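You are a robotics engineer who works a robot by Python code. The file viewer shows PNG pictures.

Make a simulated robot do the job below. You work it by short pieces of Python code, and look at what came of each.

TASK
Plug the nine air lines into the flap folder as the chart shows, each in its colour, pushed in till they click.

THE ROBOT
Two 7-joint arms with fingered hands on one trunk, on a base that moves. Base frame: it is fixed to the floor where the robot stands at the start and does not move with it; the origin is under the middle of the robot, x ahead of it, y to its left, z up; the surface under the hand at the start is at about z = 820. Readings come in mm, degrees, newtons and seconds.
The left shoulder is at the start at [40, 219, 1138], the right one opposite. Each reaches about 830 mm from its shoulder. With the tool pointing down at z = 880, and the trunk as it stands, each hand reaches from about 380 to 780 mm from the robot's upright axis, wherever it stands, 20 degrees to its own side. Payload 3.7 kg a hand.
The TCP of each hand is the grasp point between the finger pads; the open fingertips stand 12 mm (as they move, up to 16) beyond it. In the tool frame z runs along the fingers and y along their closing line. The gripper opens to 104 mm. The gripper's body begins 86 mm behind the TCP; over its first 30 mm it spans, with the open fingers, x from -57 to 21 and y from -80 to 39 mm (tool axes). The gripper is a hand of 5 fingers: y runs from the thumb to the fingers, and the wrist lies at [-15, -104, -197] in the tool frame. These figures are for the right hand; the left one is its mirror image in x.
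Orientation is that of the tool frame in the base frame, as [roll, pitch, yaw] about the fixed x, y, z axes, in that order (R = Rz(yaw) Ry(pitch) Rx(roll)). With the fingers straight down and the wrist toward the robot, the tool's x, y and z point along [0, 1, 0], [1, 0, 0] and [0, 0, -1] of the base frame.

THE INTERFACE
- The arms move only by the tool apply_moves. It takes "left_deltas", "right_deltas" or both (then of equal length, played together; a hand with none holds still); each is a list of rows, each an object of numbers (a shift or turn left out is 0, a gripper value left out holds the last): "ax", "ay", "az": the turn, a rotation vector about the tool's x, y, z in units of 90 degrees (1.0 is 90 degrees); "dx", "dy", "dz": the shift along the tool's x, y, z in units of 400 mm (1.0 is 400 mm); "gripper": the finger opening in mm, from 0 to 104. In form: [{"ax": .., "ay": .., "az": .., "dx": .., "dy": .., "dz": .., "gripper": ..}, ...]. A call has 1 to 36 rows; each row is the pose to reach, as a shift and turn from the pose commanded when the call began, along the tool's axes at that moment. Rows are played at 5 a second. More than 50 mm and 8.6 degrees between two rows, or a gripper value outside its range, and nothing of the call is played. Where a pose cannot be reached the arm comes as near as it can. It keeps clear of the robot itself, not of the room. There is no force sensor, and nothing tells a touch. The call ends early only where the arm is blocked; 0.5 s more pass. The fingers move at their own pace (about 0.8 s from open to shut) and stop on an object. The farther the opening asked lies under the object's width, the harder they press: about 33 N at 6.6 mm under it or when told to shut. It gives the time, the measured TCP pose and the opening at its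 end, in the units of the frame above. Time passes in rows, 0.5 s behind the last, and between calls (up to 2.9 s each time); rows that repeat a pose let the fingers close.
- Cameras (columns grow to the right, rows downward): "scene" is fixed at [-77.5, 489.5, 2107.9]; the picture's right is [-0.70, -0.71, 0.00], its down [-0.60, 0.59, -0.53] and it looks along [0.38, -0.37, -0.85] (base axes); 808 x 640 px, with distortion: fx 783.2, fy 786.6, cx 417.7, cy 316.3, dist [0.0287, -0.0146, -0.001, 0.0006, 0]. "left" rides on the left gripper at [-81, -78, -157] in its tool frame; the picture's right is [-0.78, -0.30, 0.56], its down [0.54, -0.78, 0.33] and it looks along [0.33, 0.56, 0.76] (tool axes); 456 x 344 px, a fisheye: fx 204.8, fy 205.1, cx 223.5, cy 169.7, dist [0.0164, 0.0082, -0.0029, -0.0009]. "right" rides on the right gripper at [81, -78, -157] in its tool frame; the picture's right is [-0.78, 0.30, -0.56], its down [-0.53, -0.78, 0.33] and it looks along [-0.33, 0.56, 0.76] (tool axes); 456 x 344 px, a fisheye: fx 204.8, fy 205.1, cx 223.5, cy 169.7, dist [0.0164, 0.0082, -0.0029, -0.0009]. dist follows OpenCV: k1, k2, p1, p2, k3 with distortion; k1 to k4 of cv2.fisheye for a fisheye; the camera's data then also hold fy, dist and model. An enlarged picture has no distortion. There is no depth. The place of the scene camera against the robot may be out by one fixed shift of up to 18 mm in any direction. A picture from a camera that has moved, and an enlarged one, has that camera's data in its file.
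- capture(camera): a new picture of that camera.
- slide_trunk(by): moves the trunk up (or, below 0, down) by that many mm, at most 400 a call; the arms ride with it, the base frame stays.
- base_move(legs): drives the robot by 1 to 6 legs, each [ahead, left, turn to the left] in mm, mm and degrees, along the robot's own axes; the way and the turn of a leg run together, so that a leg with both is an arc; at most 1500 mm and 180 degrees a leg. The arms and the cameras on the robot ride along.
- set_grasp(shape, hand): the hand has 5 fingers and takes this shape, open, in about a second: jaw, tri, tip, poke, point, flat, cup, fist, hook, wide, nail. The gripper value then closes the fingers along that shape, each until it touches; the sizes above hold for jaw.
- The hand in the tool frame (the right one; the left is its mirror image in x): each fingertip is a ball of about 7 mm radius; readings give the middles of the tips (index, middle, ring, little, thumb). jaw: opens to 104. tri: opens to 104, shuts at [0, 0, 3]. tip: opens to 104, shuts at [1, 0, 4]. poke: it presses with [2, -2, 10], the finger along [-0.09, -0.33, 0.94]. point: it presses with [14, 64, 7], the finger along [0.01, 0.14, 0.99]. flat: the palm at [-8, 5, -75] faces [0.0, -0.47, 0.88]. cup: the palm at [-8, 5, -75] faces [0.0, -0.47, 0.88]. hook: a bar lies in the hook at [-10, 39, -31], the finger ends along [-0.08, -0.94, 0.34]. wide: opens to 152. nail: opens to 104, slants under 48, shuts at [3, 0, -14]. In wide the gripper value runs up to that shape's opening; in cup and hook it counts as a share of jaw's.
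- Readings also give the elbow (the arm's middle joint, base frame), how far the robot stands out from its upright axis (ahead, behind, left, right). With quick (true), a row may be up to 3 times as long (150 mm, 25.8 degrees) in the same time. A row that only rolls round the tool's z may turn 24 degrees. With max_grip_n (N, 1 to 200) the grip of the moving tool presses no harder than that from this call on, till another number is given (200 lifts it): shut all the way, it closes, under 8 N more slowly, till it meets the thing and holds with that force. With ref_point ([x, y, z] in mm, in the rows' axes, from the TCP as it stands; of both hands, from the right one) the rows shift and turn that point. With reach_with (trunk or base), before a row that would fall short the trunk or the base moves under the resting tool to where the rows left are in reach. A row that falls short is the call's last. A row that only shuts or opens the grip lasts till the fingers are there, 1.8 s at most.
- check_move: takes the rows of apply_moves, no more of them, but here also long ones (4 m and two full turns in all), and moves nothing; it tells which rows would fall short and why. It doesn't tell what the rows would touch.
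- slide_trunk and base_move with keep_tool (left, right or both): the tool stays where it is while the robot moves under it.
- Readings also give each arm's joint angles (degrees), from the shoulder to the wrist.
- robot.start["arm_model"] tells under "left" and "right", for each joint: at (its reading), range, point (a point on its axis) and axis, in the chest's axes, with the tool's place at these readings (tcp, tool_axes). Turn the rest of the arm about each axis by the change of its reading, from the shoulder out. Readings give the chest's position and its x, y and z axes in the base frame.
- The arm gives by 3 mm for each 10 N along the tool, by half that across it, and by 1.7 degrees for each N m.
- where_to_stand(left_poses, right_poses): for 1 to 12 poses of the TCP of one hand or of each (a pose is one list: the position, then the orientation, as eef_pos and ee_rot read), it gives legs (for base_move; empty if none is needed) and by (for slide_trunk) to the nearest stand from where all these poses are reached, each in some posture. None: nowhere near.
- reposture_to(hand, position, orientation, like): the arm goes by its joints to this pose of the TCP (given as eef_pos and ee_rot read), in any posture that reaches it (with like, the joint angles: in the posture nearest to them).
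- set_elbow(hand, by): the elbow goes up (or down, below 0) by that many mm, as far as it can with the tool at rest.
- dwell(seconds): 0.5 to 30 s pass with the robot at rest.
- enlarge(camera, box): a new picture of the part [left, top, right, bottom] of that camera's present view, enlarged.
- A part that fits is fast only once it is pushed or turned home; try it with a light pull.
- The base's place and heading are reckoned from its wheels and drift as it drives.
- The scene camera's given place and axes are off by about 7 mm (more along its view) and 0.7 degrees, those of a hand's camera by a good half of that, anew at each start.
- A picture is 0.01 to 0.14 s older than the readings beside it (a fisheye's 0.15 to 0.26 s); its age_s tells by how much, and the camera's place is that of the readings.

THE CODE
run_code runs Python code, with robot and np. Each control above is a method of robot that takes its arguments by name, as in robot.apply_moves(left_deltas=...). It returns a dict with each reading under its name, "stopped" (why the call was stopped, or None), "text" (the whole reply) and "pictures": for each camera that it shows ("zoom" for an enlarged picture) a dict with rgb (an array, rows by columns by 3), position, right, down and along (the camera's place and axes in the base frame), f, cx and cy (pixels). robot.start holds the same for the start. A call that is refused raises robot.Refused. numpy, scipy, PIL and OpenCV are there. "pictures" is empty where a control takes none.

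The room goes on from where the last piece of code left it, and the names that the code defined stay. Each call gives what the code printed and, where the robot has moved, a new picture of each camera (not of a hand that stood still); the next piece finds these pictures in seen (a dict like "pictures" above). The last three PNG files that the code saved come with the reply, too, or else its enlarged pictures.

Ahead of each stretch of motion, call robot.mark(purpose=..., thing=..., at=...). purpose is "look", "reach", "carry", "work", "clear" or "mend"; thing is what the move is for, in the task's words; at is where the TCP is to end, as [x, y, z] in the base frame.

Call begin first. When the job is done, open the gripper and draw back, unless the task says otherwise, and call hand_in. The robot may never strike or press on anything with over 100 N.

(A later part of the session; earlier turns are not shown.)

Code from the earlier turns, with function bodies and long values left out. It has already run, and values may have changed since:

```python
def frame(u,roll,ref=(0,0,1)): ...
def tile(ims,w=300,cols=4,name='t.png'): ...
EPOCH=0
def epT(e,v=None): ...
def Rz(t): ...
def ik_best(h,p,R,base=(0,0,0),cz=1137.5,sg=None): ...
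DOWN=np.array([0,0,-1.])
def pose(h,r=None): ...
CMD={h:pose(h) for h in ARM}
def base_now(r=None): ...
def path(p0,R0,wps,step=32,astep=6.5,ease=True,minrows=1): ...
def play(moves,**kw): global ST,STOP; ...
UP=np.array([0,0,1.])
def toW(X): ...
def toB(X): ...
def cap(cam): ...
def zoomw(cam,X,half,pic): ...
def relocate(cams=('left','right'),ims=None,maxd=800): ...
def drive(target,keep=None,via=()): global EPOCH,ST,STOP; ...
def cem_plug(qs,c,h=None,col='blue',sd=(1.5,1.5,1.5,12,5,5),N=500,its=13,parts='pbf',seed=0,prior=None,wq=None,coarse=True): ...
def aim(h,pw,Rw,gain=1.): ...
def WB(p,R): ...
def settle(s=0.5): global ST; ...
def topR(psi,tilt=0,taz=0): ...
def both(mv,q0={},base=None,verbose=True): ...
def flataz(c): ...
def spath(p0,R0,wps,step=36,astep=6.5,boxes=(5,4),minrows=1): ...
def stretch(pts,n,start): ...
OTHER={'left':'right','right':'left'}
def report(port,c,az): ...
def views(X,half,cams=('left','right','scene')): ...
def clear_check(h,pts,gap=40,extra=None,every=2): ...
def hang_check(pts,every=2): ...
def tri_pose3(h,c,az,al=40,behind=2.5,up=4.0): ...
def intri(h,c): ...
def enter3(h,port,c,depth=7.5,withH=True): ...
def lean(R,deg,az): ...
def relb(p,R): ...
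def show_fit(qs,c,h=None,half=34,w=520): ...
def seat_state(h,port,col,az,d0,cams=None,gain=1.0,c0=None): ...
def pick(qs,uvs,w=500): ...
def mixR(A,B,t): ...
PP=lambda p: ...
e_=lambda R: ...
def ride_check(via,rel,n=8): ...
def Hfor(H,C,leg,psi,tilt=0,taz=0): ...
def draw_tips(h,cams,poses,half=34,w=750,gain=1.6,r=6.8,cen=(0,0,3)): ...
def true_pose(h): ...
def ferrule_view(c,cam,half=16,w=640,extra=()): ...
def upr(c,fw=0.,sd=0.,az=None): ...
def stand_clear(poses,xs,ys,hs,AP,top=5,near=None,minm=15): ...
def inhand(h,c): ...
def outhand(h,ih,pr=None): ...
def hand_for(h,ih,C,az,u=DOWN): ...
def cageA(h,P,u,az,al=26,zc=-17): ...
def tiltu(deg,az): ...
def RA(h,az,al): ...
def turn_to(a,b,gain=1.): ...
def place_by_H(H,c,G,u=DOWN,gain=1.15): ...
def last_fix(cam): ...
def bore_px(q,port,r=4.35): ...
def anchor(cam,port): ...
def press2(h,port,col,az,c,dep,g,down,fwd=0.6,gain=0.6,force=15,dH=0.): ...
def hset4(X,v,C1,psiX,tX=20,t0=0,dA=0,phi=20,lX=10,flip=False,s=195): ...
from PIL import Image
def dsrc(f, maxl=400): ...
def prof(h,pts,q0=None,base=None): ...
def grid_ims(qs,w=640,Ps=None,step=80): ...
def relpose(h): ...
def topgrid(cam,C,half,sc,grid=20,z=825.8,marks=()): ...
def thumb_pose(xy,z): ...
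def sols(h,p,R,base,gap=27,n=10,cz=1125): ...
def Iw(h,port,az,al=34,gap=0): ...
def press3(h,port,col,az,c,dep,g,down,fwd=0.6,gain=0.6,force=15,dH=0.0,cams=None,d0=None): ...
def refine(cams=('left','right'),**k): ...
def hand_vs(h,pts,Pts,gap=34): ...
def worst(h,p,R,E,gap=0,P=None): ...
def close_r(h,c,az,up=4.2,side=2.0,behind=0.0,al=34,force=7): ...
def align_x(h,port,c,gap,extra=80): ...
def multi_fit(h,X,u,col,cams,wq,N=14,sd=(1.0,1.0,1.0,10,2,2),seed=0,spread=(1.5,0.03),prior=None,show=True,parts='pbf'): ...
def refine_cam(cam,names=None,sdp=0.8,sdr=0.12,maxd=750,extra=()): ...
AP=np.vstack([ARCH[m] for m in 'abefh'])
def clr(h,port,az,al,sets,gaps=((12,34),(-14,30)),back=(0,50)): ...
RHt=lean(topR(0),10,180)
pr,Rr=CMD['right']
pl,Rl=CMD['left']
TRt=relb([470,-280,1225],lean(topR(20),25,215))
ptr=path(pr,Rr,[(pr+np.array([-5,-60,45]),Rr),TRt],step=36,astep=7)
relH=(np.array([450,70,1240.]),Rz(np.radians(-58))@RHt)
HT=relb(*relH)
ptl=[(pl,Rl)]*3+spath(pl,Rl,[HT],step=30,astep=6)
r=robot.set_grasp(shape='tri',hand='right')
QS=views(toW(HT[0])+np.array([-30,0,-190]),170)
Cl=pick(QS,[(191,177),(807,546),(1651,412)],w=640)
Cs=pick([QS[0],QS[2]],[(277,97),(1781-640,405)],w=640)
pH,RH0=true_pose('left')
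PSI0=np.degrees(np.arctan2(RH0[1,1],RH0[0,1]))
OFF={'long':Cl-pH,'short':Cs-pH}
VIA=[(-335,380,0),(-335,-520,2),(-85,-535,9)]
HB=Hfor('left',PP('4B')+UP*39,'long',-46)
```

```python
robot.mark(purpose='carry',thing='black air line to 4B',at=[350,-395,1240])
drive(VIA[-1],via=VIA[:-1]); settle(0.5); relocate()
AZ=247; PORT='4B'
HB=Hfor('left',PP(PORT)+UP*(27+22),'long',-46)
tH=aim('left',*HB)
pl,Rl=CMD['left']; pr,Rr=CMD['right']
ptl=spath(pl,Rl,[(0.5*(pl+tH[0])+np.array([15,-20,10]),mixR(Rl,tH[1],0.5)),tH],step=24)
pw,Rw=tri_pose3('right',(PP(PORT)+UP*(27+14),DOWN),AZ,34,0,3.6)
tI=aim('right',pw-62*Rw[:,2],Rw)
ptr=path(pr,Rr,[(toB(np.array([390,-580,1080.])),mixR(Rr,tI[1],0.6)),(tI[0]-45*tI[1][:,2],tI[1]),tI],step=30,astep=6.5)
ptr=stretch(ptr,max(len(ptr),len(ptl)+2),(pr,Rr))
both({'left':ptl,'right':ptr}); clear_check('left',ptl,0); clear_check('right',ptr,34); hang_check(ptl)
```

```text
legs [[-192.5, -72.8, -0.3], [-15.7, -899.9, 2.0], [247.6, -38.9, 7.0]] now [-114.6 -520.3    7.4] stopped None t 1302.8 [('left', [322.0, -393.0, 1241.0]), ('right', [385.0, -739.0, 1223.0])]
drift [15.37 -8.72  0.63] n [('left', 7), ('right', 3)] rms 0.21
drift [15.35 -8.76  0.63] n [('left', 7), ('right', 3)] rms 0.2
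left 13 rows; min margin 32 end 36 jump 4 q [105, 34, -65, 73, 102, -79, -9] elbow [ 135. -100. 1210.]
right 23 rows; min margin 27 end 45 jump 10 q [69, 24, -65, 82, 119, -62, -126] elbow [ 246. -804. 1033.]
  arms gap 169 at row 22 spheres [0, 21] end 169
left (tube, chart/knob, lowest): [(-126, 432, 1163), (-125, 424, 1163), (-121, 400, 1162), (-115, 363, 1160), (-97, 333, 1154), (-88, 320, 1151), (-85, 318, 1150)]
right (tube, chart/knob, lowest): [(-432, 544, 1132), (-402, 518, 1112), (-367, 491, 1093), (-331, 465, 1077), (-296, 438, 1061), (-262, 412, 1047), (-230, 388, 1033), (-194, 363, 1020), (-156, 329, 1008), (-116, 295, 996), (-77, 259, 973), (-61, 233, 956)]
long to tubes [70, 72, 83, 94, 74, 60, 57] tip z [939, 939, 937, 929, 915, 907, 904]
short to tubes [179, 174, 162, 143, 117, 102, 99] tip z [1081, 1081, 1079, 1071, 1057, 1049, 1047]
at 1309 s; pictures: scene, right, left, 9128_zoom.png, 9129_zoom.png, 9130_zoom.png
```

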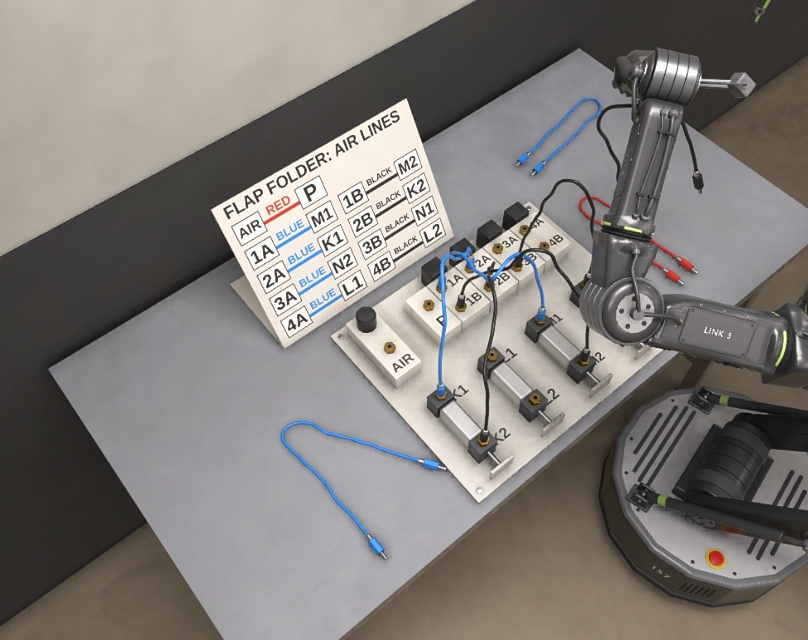

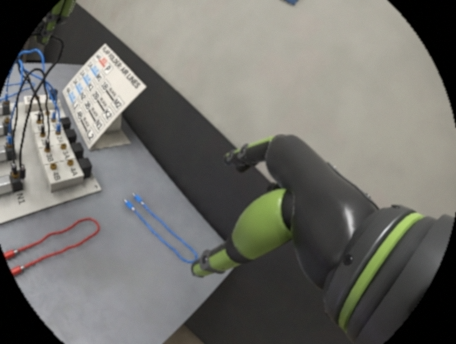

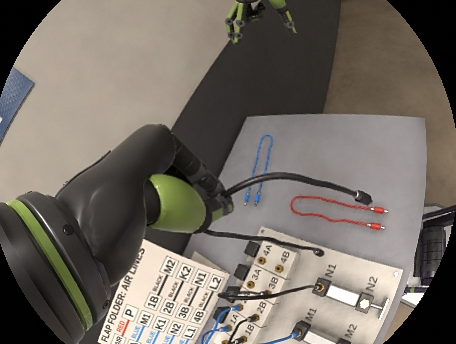

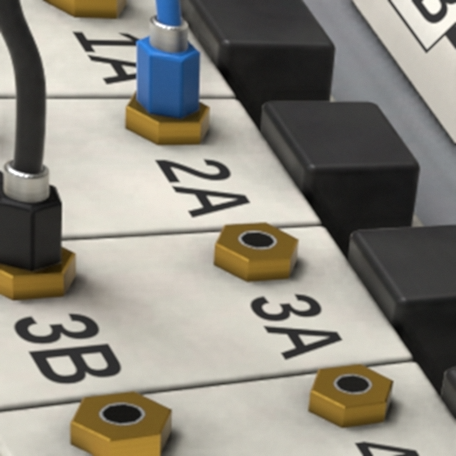

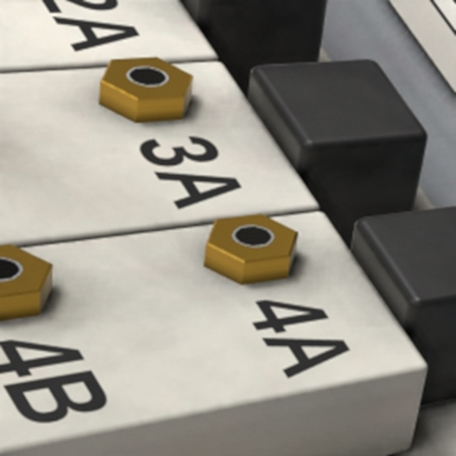

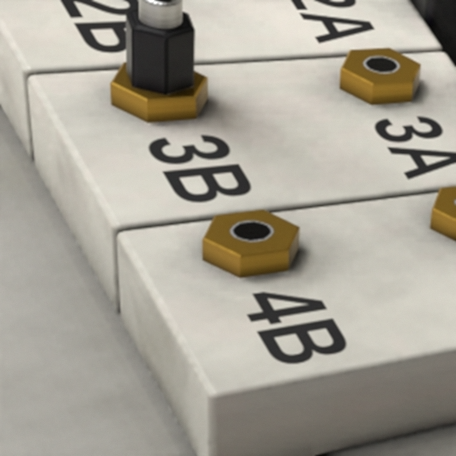

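```python
robot.mark(purpose='carry',thing='black air line to 4B',at=[float(x) for x in tH[0]])
r=play({'left':(ptl,0),'right':(ptr,34)}); settle(1.0)
refine()
QS=views(PP(PORT)+UP*50,55)
Image.fromarray(grid_ims(QS,Ps=[np.array([PP(PORT)+UP*z for z in range(0,80,5)])])).save('t.png')
```

```text
t 1315.1 stopped None
left [ 421.7 -333.9 1204.4] err [-1.  -0.7 -2.1] [0.2 0.2 0.4] gap 0.0 tips [-2.3, 2.7, 4.4] [-0.6, -3.1, 1.3] q [102, 34, -59, 74, 98, -83, -8] elbow [142.5, -104.4, 1196.7] cz 1127.8
right [ 379.8 -387.2  964.1] err [-0.1 -2.5 -1.1] [-0.1 -0.1 -0.1] gap 33.0 tips [8.2, 23.5, 3.7] [0.5, -24.3, 2.9] q [80, 27, -82, 83, 134, -53, -133] elbow [255.6, -820.9, 1083.4] cz 1127.8
left fix [ 1.16 -0.87  0.19 -0.04 -0.    0.02] ['3A', '4B', '4A', '2B', '2A', '1B'] worst 0.3
right fix [-1.79  3.93  1.96  0.01  0.02 -0.  ] ['3A', '4A', '4B', 'N1', 'M1', '2A', 'L1'] worst 0.08
at 1320 s; pictures: scene, right, left, t.png
```

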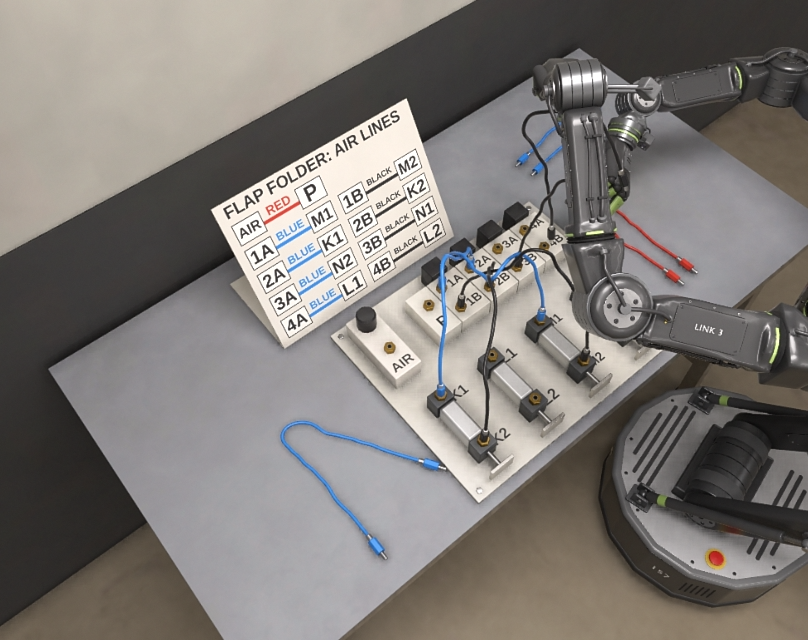

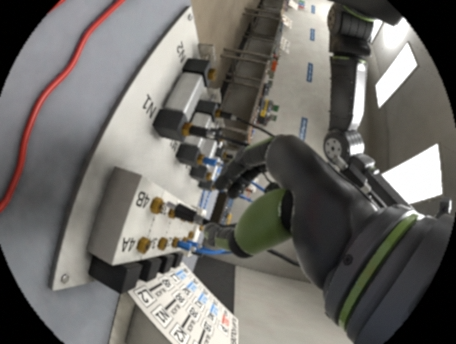

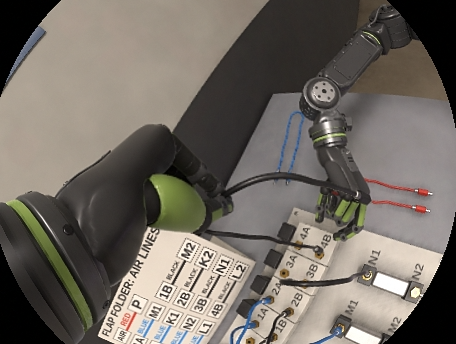

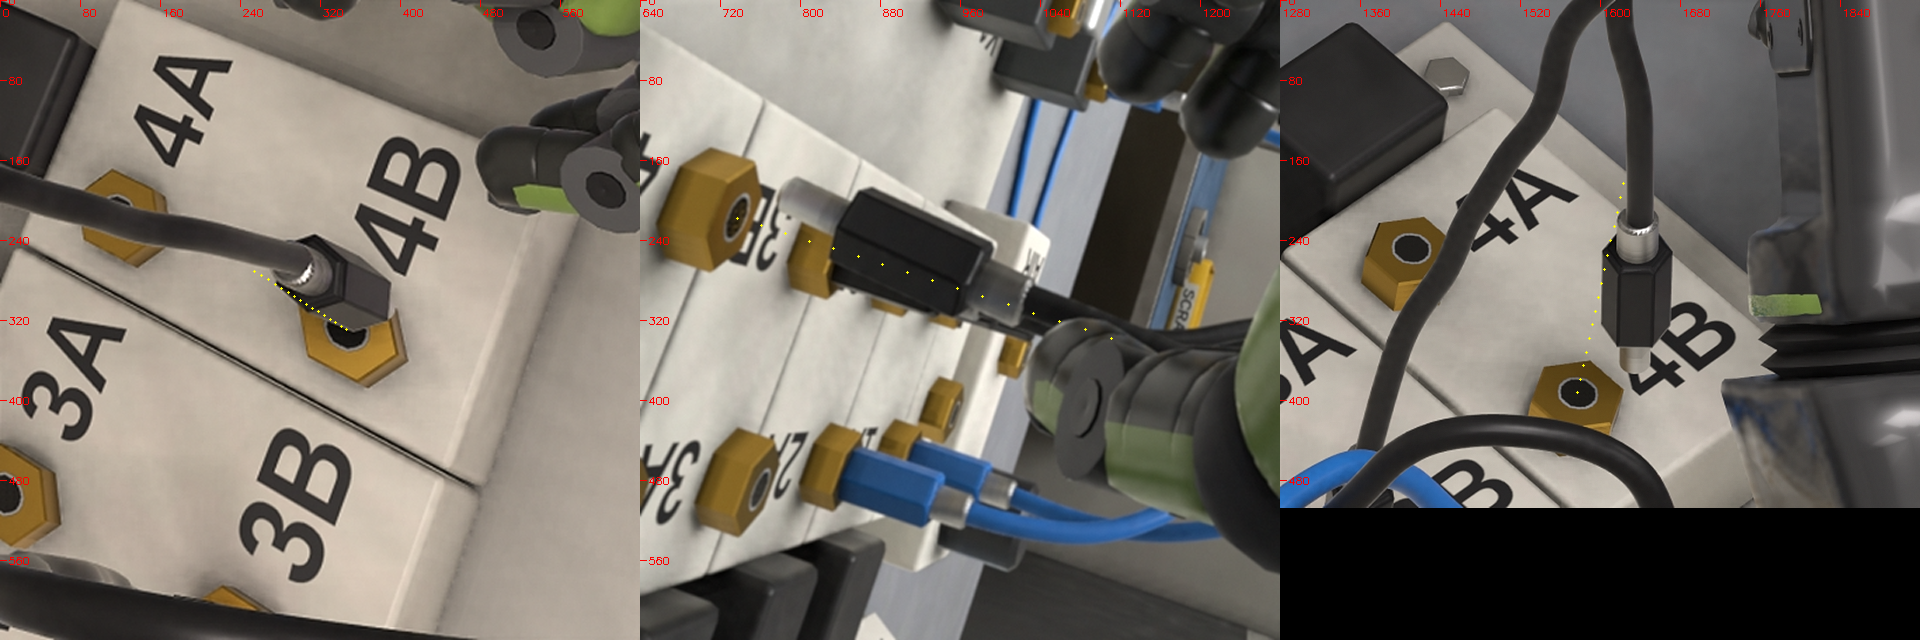

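```python
X0=pick(QS,[(345,290),(913,248),(1636,295)],w=640)
def look3(h,X,u,col,cams=('right','left','scene'),wq=(1,0.6,0.6),N=12,**k):
    refine(cams); c=multi_fit(h,X,u,col,cams,list(wq),N=N,**k); intri(h,c); report(PORT,c,AZ); return c
c=look3('right',X0,DOWN,'black',sd=(1.5,1.5,1.5,12,4,4))
```

```text
picked [ 408.5 -343.6  920.1] [0.8 1.  0.2]
right fix [-1.99  4.44  1.81 -0.02 -0.02 -0.04] ['4A', '4B', 'N1', 'N2', 'M1', '2A', 'M2'] worst 0.29
left fix [ 1.2  -1.02  0.18 -0.04 -0.    0.06] ['3A', '4B', '4A', '2B', '2A', '1B', '1A'] worst 0.32
0.751 [ 410.  -345.4  920.9] [-0.122 -0.052 -0.991] 8
0.745 [ 410.  -344.7  920.7] [-0.123 -0.085 -0.989] 9
0.745 [ 410.  -344.7  920.7] [-0.123 -0.084 -0.989] 9
0.745 [ 410.  -344.7  920.7] [-0.123 -0.085 -0.989] 10
0.745 [ 410.  -344.7  920.7] [-0.123 -0.085 -0.989] 10
0.745 [ 410.  -344.7  920.7] [-0.123 -0.085 -0.989] 9
axis ahead of the grip 47.0, sideways -2.6, grip above centre 37.4, alpha 28.5 beta 5.7 | tips (up,fwd,side) [[27.7, -51.6, 25.6], [43.1, -43.3, 27.1], [39.5, -48.6, -21.3]]
4B tip: forward -11.12 sideways 3.57 height 10.04 | lean forward -5.5 sideways 5.3
at 1320 s; pictures: t.png
```

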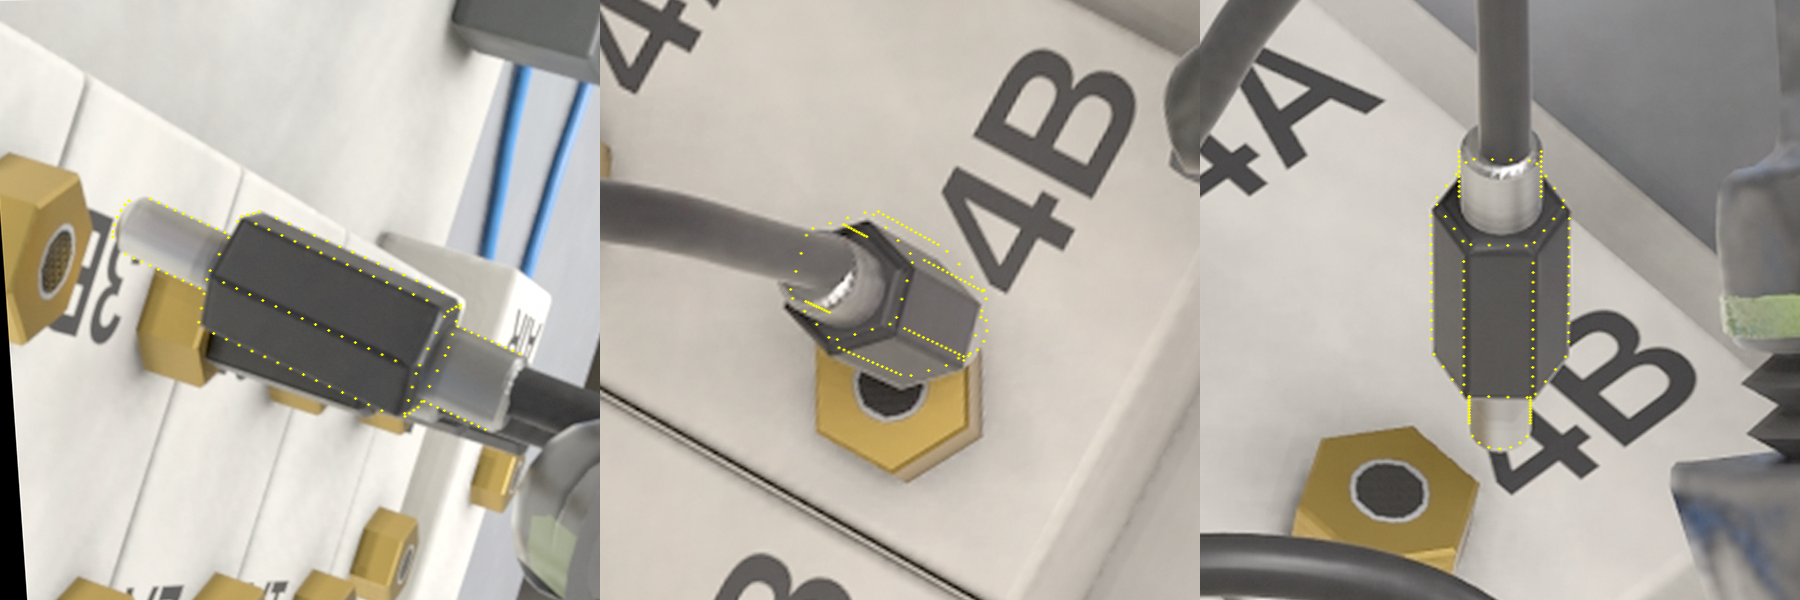

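```python
AZ=258
print([round(ik_best('right',*WB(*Iw('right',PORT,AZ,gap=g_)[1:]),base_now()[0],1128,-1)[0]) for g_ in (12,-14)])
dH=PP(PORT)+UP*12-(c[0]+27*c[1]); print(dH)
def reach4(h,c,az,thing,dH=None,al=34,g0=34):
    Re,_=epT(EPOCH); cn=c if dH is None else (c[0]+dH,)+tuple(c[1:])
    t=aim(h,*tri_pose3(h,cn,az,al,0.0,3.9)); pc,Rc=CMD[h]; z=t[1][:,2]; far=(t[0]-pc)@z
    wp=[(t[0]-z*far*0.55,t[1]),t] if far>25 else [t]
    mv={h:(path(pc,Rc,wp,step=16),None)}
    if dH is not None:
        Hh=OTHER[h]; mv[Hh]=(spath(*CMD[Hh],[(CMD[Hh][0]+Re.T@dH,CMD[Hh][1])],step=25,boxes=(4,3)),None)
        mv[h]=(stretch(mv[h][0],max(len(mv[Hh][0])+1,len(mv[h][0])),CMD[h]),None)
    mv[h]=(mv[h][0],list(np.linspace(g0,28,len(mv[h][0]))))
    robot.mark(purpose='reach',thing=thing,at=t[0].tolist()); play(mv); settle(0.8); return cn
cn=reach4('right',c,AZ,'plug for 4B',dH)
c=look3('right',cn[0],cn[1],'black',sd=(1.5,1.5,1.5,12,4,4))
```

```text
[29, 27]
[7.63644    8.84368858 1.96435961]
t 1322.0 stopped None
right [ 406.  -335.9  928.6] err [ 0.4  0.2 -0.9] [ 0.2  0.  -0.1] gap 28.4 tips [9.7, 21.4, 3.7] [1.7, -21.7, 3.4] q [78, 4, -79, 42, 139, -80, -147] elbow [264.1, -694.2, 1068.9] cz 1127.8
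left [ 430.5 -322.4 1208.7] err [0.1 2.  0.3] [-0.   0.2  0.1] gap 0.0 tips [-2.3, 2.7, 4.4] [-0.6, -3.1, 1.3] q [103, 33, -59, 71, 98, -83, -10] elbow [144.1, -106.8, 1198.2] cz 1127.8
right fix [-1.05  4.52  2.92 -0.12 -0.08 -0.02] ['4A', '4B', 'N1', '3B', '2A', '2B', 'N2'] worst 0.14
left fix [ 1.3  -1.34 -0.25 -0.07  0.12  0.01] ['P', '3A', '4A', 'N2', 'N1', '2B', '2A'] worst 0.28
0.829 [ 418.3 -333.4  923.3] [-0.121 -0.046 -0.992] 11
0.828 [ 418.3 -333.4  923.3] [-0.12  -0.047 -0.992] 11
0.823 [ 418.4 -333.5  923.3] [-0.12  -0.054 -0.991] 6
0.821 [ 418.5 -333.5  923.3] [-0.122 -0.051 -0.991] 5
0.821 [ 418.4 -333.4  923.3] [-0.121 -0.048 -0.992] 11
0.82 [ 418.5 -333.5  923.3] [-0.121 -0.049 -0.991] 6
axis ahead of the grip 1.2, sideways 0.4, grip above centre 4.1, alpha 34.3 beta -0.3 | tips (up,fwd,side) [[-3.9, -7.3, 21.3], [11.7, 3.6, 20.5], [2.7, -3.1, -21.8]]
4B tip: forward 3.43 sideways -0.03 height 12.45 | lean forward -4.0 sideways 6.2
at 1323 s; pictures: scene, right, left, t.png
```

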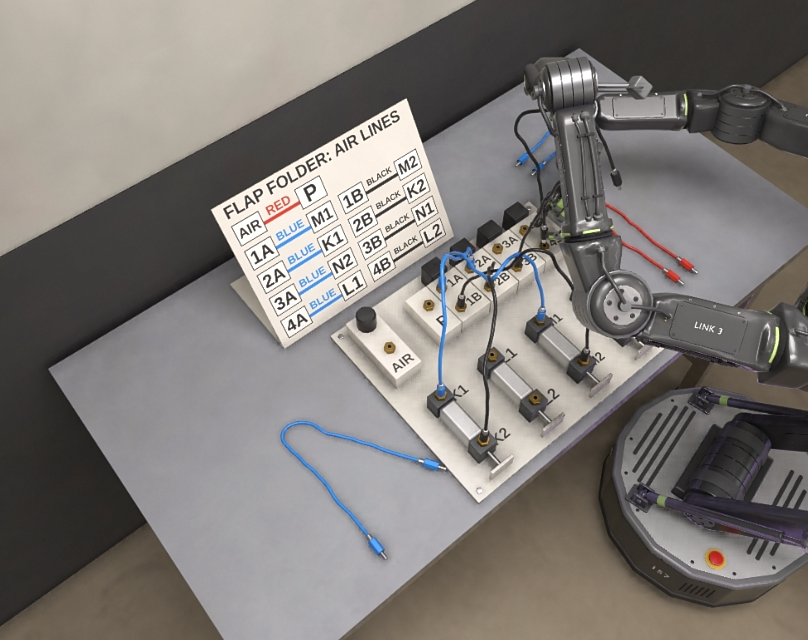

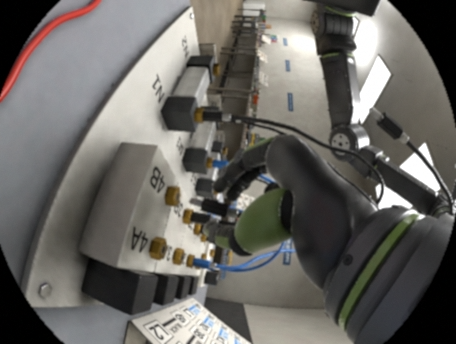

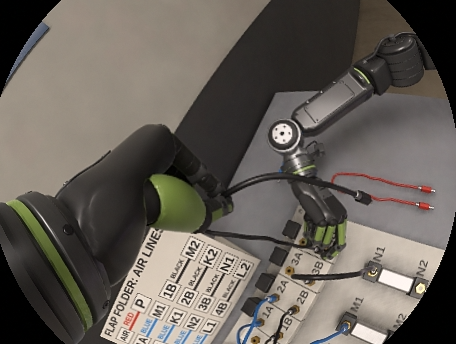

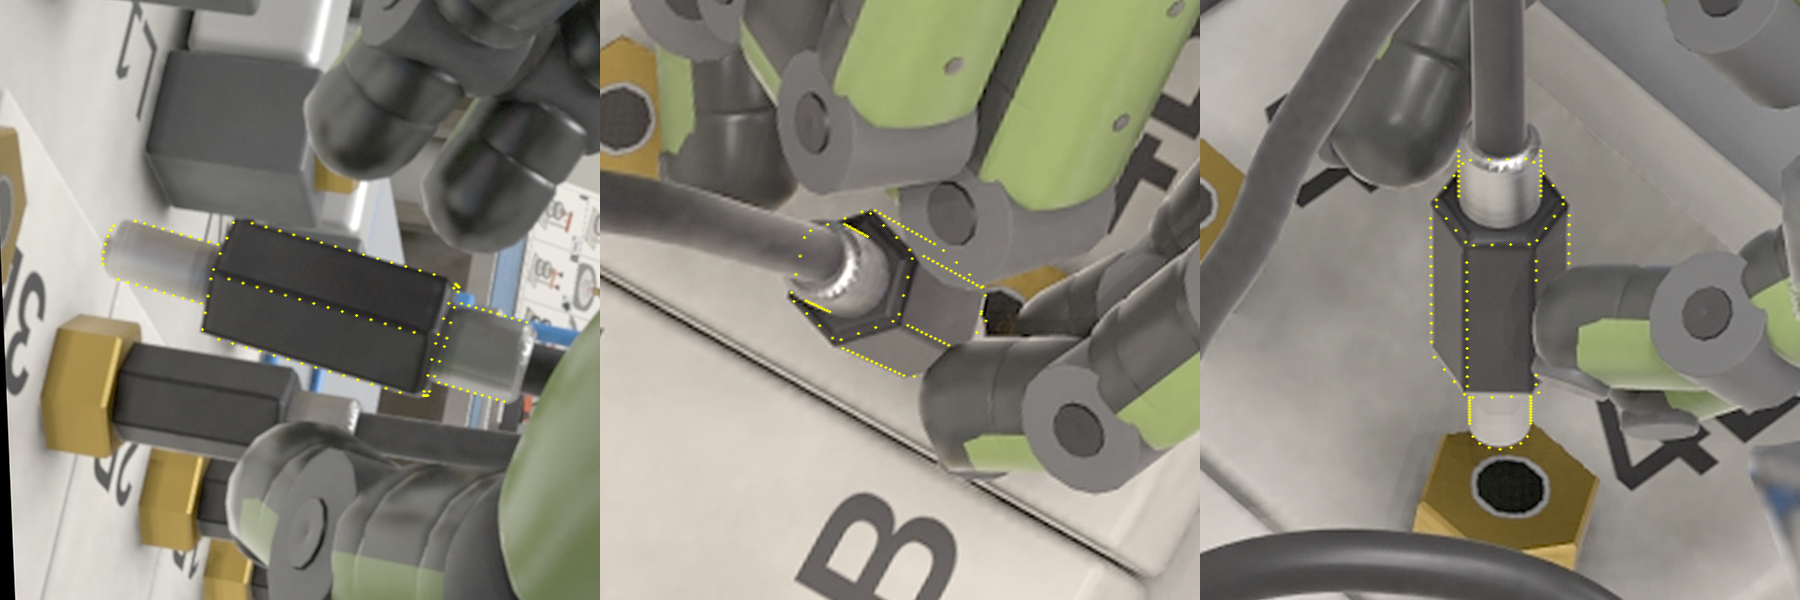

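```python
close_r('right',c,AZ,up=4.6,side=0.5)
c=look3('right',c[0],c[1],'black')
```

```text
last shift [-0.6  1.3  0.5]
t 1325.2 stopped None
right [ 405.2 -334.9  929.5] err [ 0.1 -0.2 -0.5] [ 0.2  0.  -0.1] gap 3.8 tips [7.0, 8.2, 3.9] [1.3, -12.3, 3.2] q [78, 4, -79, 42, 139, -79, -147] elbow [262.4, -695.3, 1069.6] cz 1127.2
right fix [-2.59  3.69  2.17 -0.04 -0.14 -0.01] ['4A', '4B', 'N1', '3B', '2A', '2B', 'N2'] worst 0.17
left fix [ 1.6  -1.31 -0.31 -0.07  0.15  0.02] ['P', '3A', 'N2', 'N1', '2B', '4A', '2A'] worst 0.29
0.865 [ 418.  -331.   922.9] [-0.139  0.083 -0.987] 3
0.865 [ 418.  -331.1  922.9] [-0.14   0.084 -0.986] 3
0.865 [ 418.  -331.1  922.9] [-0.141  0.085 -0.986] 3
0.864 [ 418.  -331.   922.9] [-0.139  0.083 -0.987] 3
0.863 [ 418.1 -331.1  922.9] [-0.141  0.085 -0.986] 2
0.862 [ 418.1 -331.1  922.9] [-0.142  0.087 -0.986] 2
axis ahead of the grip 2.3, sideways -0.5, grip above centre 5.5, alpha 41.4 beta 2.3 | tips (up,fwd,side) [[-0.2, -7.4, 8.8], [11.2, 3.6, 10.6], [6.0, -4.2, -11.3]]
4B tip: forward 8.95 sideways 1.97 height 12.15 | lean forward 3.0 sideways 8.8
at 1326 s; pictures: scene, right, t.png
```

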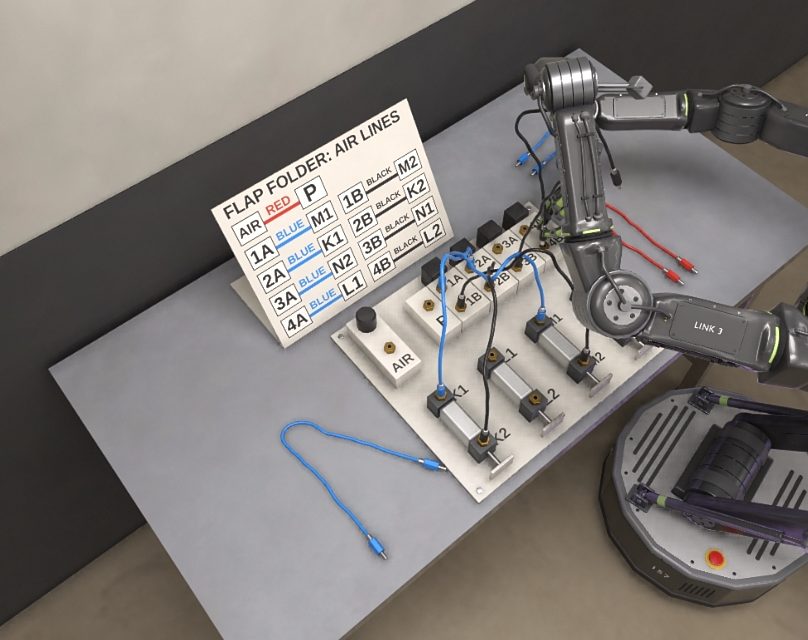

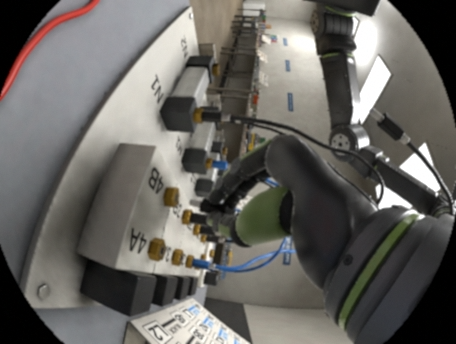

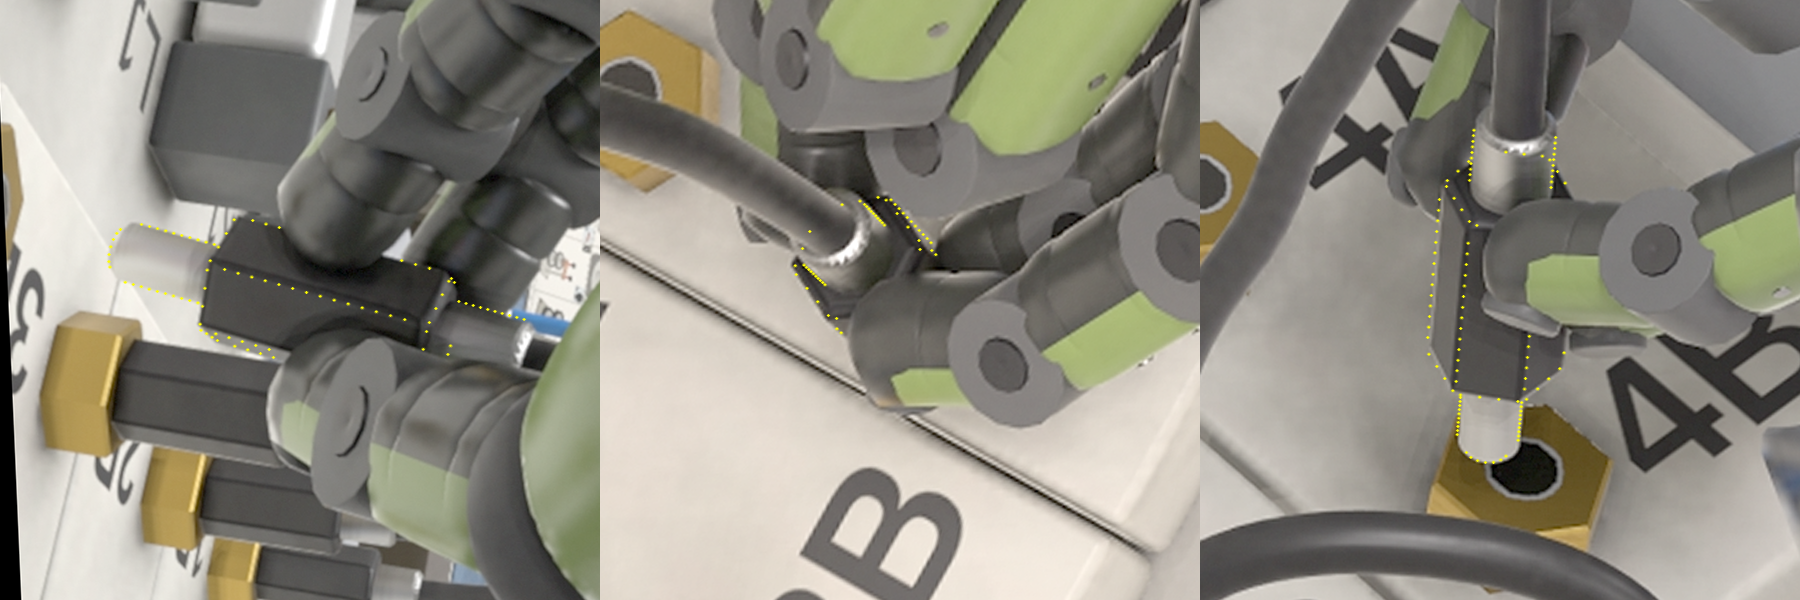

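```python
cn=align_x('right',PORT,c,3.5,extra=30)
c=look3('right',cn[0],cn[1],'black')
```

```text
t 1327.0 stopped None
right [ 400.6 -340.2  921. ] err [ 0.4  0.7 -1. ] [ 0.1  0.2 -0.2] gap 4.2 tips [8.6, 7.9, 4.1] [0.8, -12.1, 2.7] q [80, 8, -82, 54, 133, -72, -143] elbow [264.4, -716.0, 1074.5] cz 1127.2
left [ 419.  -327.1 1199.6] err [-0.3 -0.3 -0.9] [0.  0.1 0.1] gap 0.0 tips [-2.3, 2.7, 4.4] [-0.6, -3.1, 1.3] q [102, 35, -58, 76, 98, -82, -8] elbow [137.5, -98.0, 1192.2] cz 1127.2
right fix [-2.73  3.85  0.91 -0.06 -0.03 -0.02] ['4A', '4B', 'N1', '3B', 'AIR'] worst 0.31
left fix [ 1.03 -1.37 -0.64  0.07  0.16  0.  ] ['P', '3A', 'N1', 'M1', '2B', '4A', '2A'] worst 0.19
0.707 [ 415.2 -339.4  912.5] [ 0.059 -0.021 -0.998] 9
0.696 [ 414.9 -339.5  912.3] [ 0.082 -0.031 -0.996] 10
0.695 [ 415.7 -339.3  912.6] [ 0.024  0.017 -1.   ] 8
0.695 [ 415.7 -339.4  912.7] [ 0.025  0.014 -1.   ] 7
0.694 [ 414.9 -339.5  912.3] [ 0.082 -0.031 -0.996] 10
0.693 [ 414.9 -339.5  912.3] [ 0.082 -0.031 -0.996] 10
axis ahead of the grip 5.1, sideways 1.8, grip above centre 6.4, alpha 40.8 beta -1.5 | tips (up,fwd,side) [[-0.2, -11.1, 6.5], [12.7, 0.7, 7.9], [6.1, -7.1, -13.6]]
4B tip: forward -1.45 sideways -2.87 height 1.48 | lean forward -0.5 sideways -3.6
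at 1328 s; pictures: scene, right, left, t.png
```

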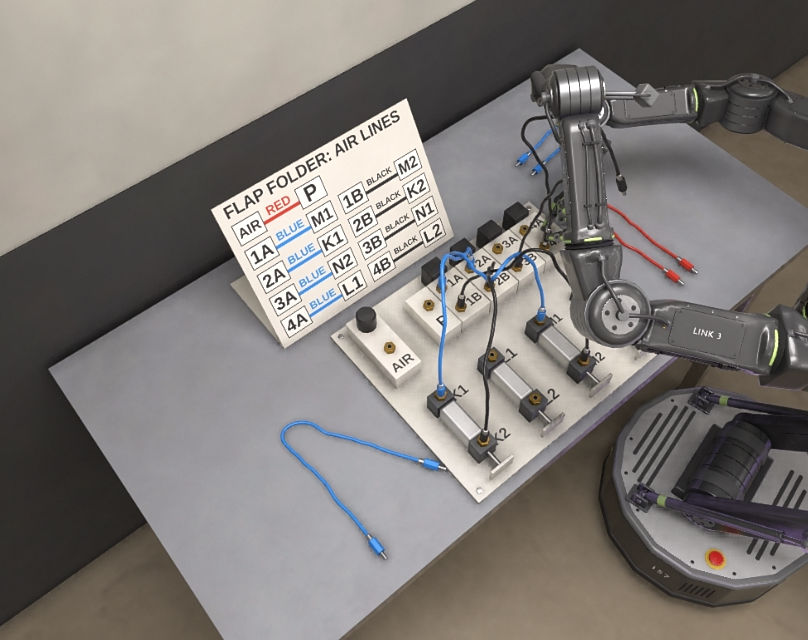

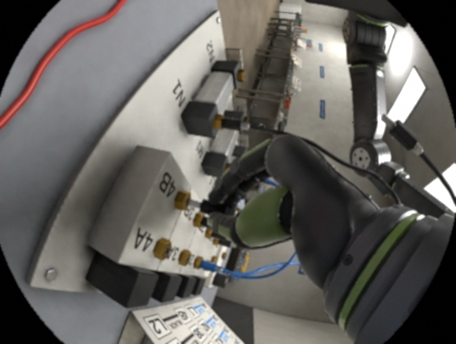

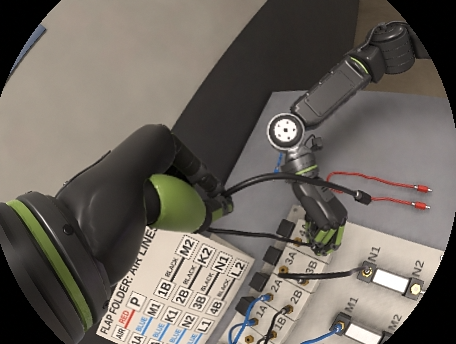

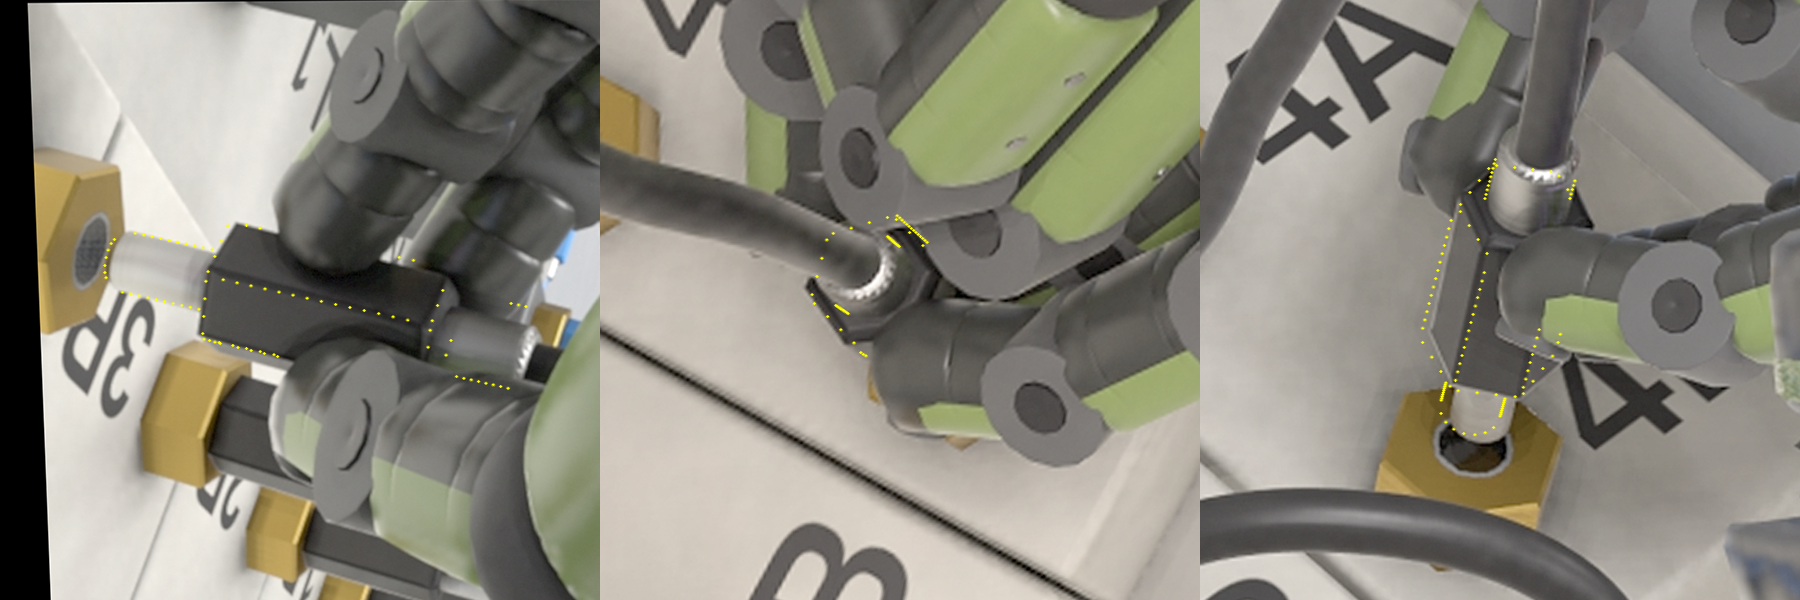

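```python
ALLOW={'right':['4A','4B','3A','N1','3B','2A','2B','N2'],'left':['P','3A','4A','N2','N1','2B','2A','3B']}
c=look3('right',cn[0],cn[1],'black',N=24,spread=(2.0,0.03))
```

```text
right fix [-2.67  3.86  0.87 -0.08 -0.05  0.  ] ['4A', '4B', 'N1', '3B', '2A', 'N2'] worst 0.24
left fix [ 0.84 -1.53 -0.74  0.09  0.14  0.01] ['P', '3A', 'N1', '2B', '4A', '2A'] worst 0.21
0.841 [ 414.1 -338.9  914.4] [ 0.012  0.002 -1.   ] 3
0.835 [ 414.1 -338.9  914.4] [ 0.012  0.001 -1.   ] 3
0.834 [ 414.1 -338.9  914.4] [ 0.012  0.001 -1.   ] 3
0.834 [ 414.1 -338.9  914.4] [ 0.012  0.001 -1.   ] 3
0.831 [ 414.1 -338.9  914.4] [ 0.012  0.001 -1.   ] 3
0.831 [ 414.1 -338.9  914.4] [ 0.012  0.001 -1.   ] 3
axis ahead of the grip 2.1, sideways -0.7, grip above centre 5.3, alpha 41.6 beta 1.6 | tips (up,fwd,side) [[-1.7, -8.3, 8.7], [11.0, 3.7, 10.8], [5.6, -4.1, -11.1]]
4B tip: forward -0.89 sideways -0.31 height 3.26 | lean forward 0.2 sideways -0.6
at 1328 s; pictures: t.png
```

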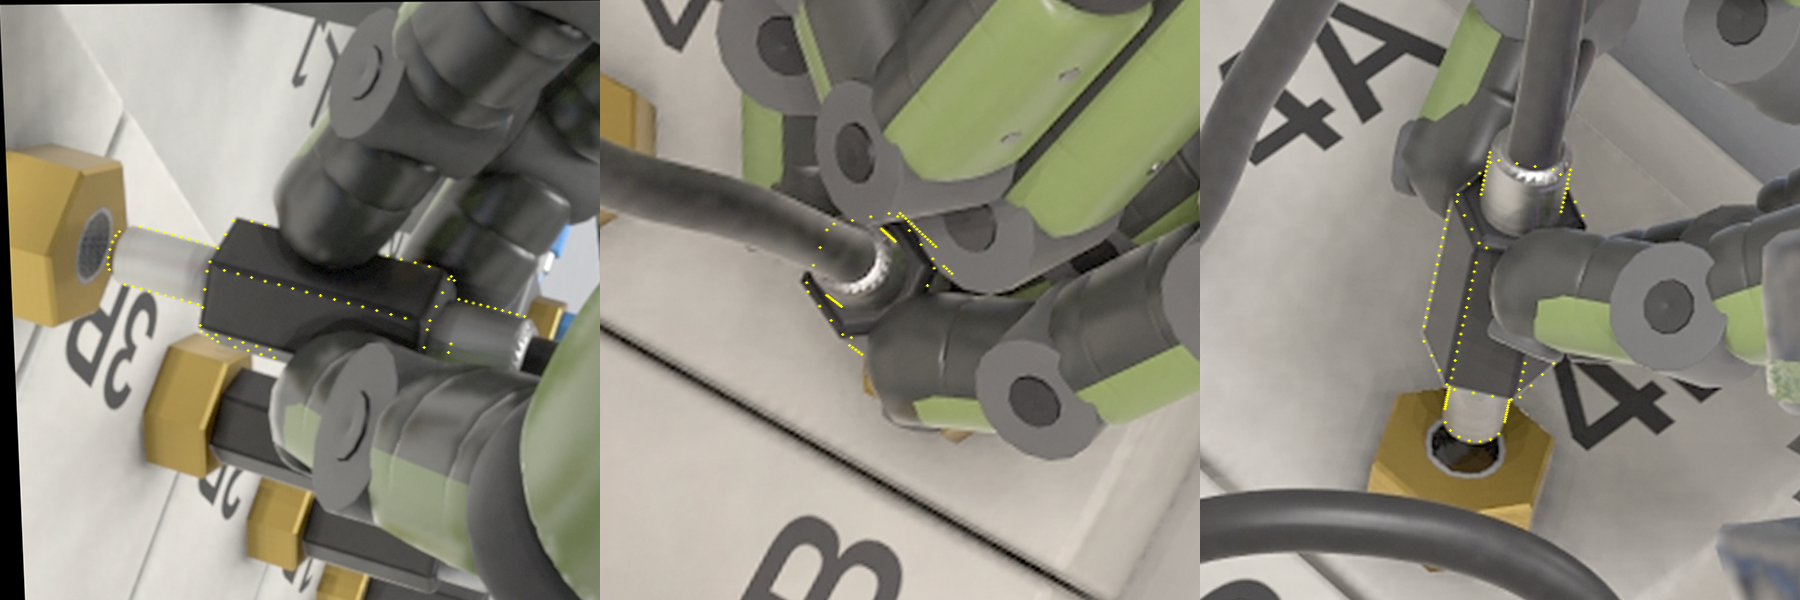

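```python
def multi_fit(h,X,u,col,cams,wq,N=14,sd=(1.0,1.0,1.0,10,2,2),seed=0,spread=(1.5,0.03),prior=None,show=True,parts='pbf',fa=None):
    qs=[zoomw(cm,X,34,cap(cm))[1] for cm in cams]; ok=[i for i,q in enumerate(qs) if q is not None]; qs=[qs[i] for i in ok]; wq=[wq[i] for i in ok]
    rs=np.random.RandomState(seed); res=[]
    for i in range(N):
        uu=u+rs.randn(3)*spread[1]*(i>0); uu/=np.linalg.norm(uu); Xi=X+rs.randn(3)*spread[0]*(i>0); ro=rs.rand()*60; s_=sd
        if fa is not None and i%2==0:
            ro=min(range(0,60,2),key=lambda r:abs((flataz((Xi,)+tuple(frame(uu,np.radians(r),(1,0,0))))-fa+30)%60-30)); s_=tuple(sd[:3])+(4,)+tuple(sd[4:])
        res.append(cem_plug(qs,(Xi,)+tuple(frame(uu,np.radians(ro),(1,0,0))),h,col,seed=i,sd=s_,wq=wq,prior=prior,N=360,coarse=False,parts=parts))
    res.sort(key=lambda r:-r[1])
    for cc,s,_ in res[:4]: print(round(s,3),cc[0].round(1),cc[1].round(3),round(flataz(cc)))
    c=res[0][0]
    if show: tile(show_fit(qs,c,h,w=600),600,len(qs))
    return c
BE=pose('right')[0]-CMD['right'][0]
enter3('right',PORT,c,depth=6.0); settle(0.5)
c,dep,g,ims=seat_state('right',PORT,'black',AZ,5,cams=('right','left','scene')); tile(ims,w=600,cols=3); print('lag',(pose('right')[0]-CMD['right'][0]-BE).round(1)); intri('right',c);
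```

```text
t 1329.1 stopped None
right [ 402.  -341.1  912.5] err [ 1.5 -1.2 -0.2] [ 0.2  0.2 -0.2] gap 4.9 tips [8.6, 7.9, 4.1] [0.8, -12.1, 2.7] q [79, 8, -82, 52, 132, -72, -144] elbow [265.4, -715.0, 1067.8] cz 1128.0
left [ 417.6 -324.8 1191.7] err [-2.   1.   0.5] [0.  0.1 0.1] gap 0.0 tips [-2.3, 2.7, 4.4] [-0.6, -3.1, 1.3] q [100, 36, -58, 77, 98, -82, -8] elbow [137.2, -91.8, 1185.5] cz 1128.0
right fix [-1.88  2.98  1.25 -0.07 -0.12  0.  ] ['4A', '4B', 'N1', '2A', 'N2'] worst 0.13
left fix [ 0.96 -1.46 -0.2   0.07  0.    0.12] ['P', 'N1', '3B', '2B', '4A', '3A', '2A'] worst 0.27
4B depth 4.5 lean fwd -0.4 side 1.7 flat az 3 score 0.76 | grip fwd -2.0 side -0.1 up 27.1 | t 1329.7 alt [(0.76, 0), (0.76, 0), (0.76, 0)]
lag [ 1.3 -1.6  0.9]
axis ahead of the grip 2.2, sideways -0.7, grip above centre 4.6, alpha 40.9 beta 3.8 | tips (up,fwd,side) [[-2.7, -8.2, 8.4], [10.0, 3.6, 10.9], [5.4, -4.2, -11.1]]
at 1330 s; pictures: scene, right, left, t.png
```

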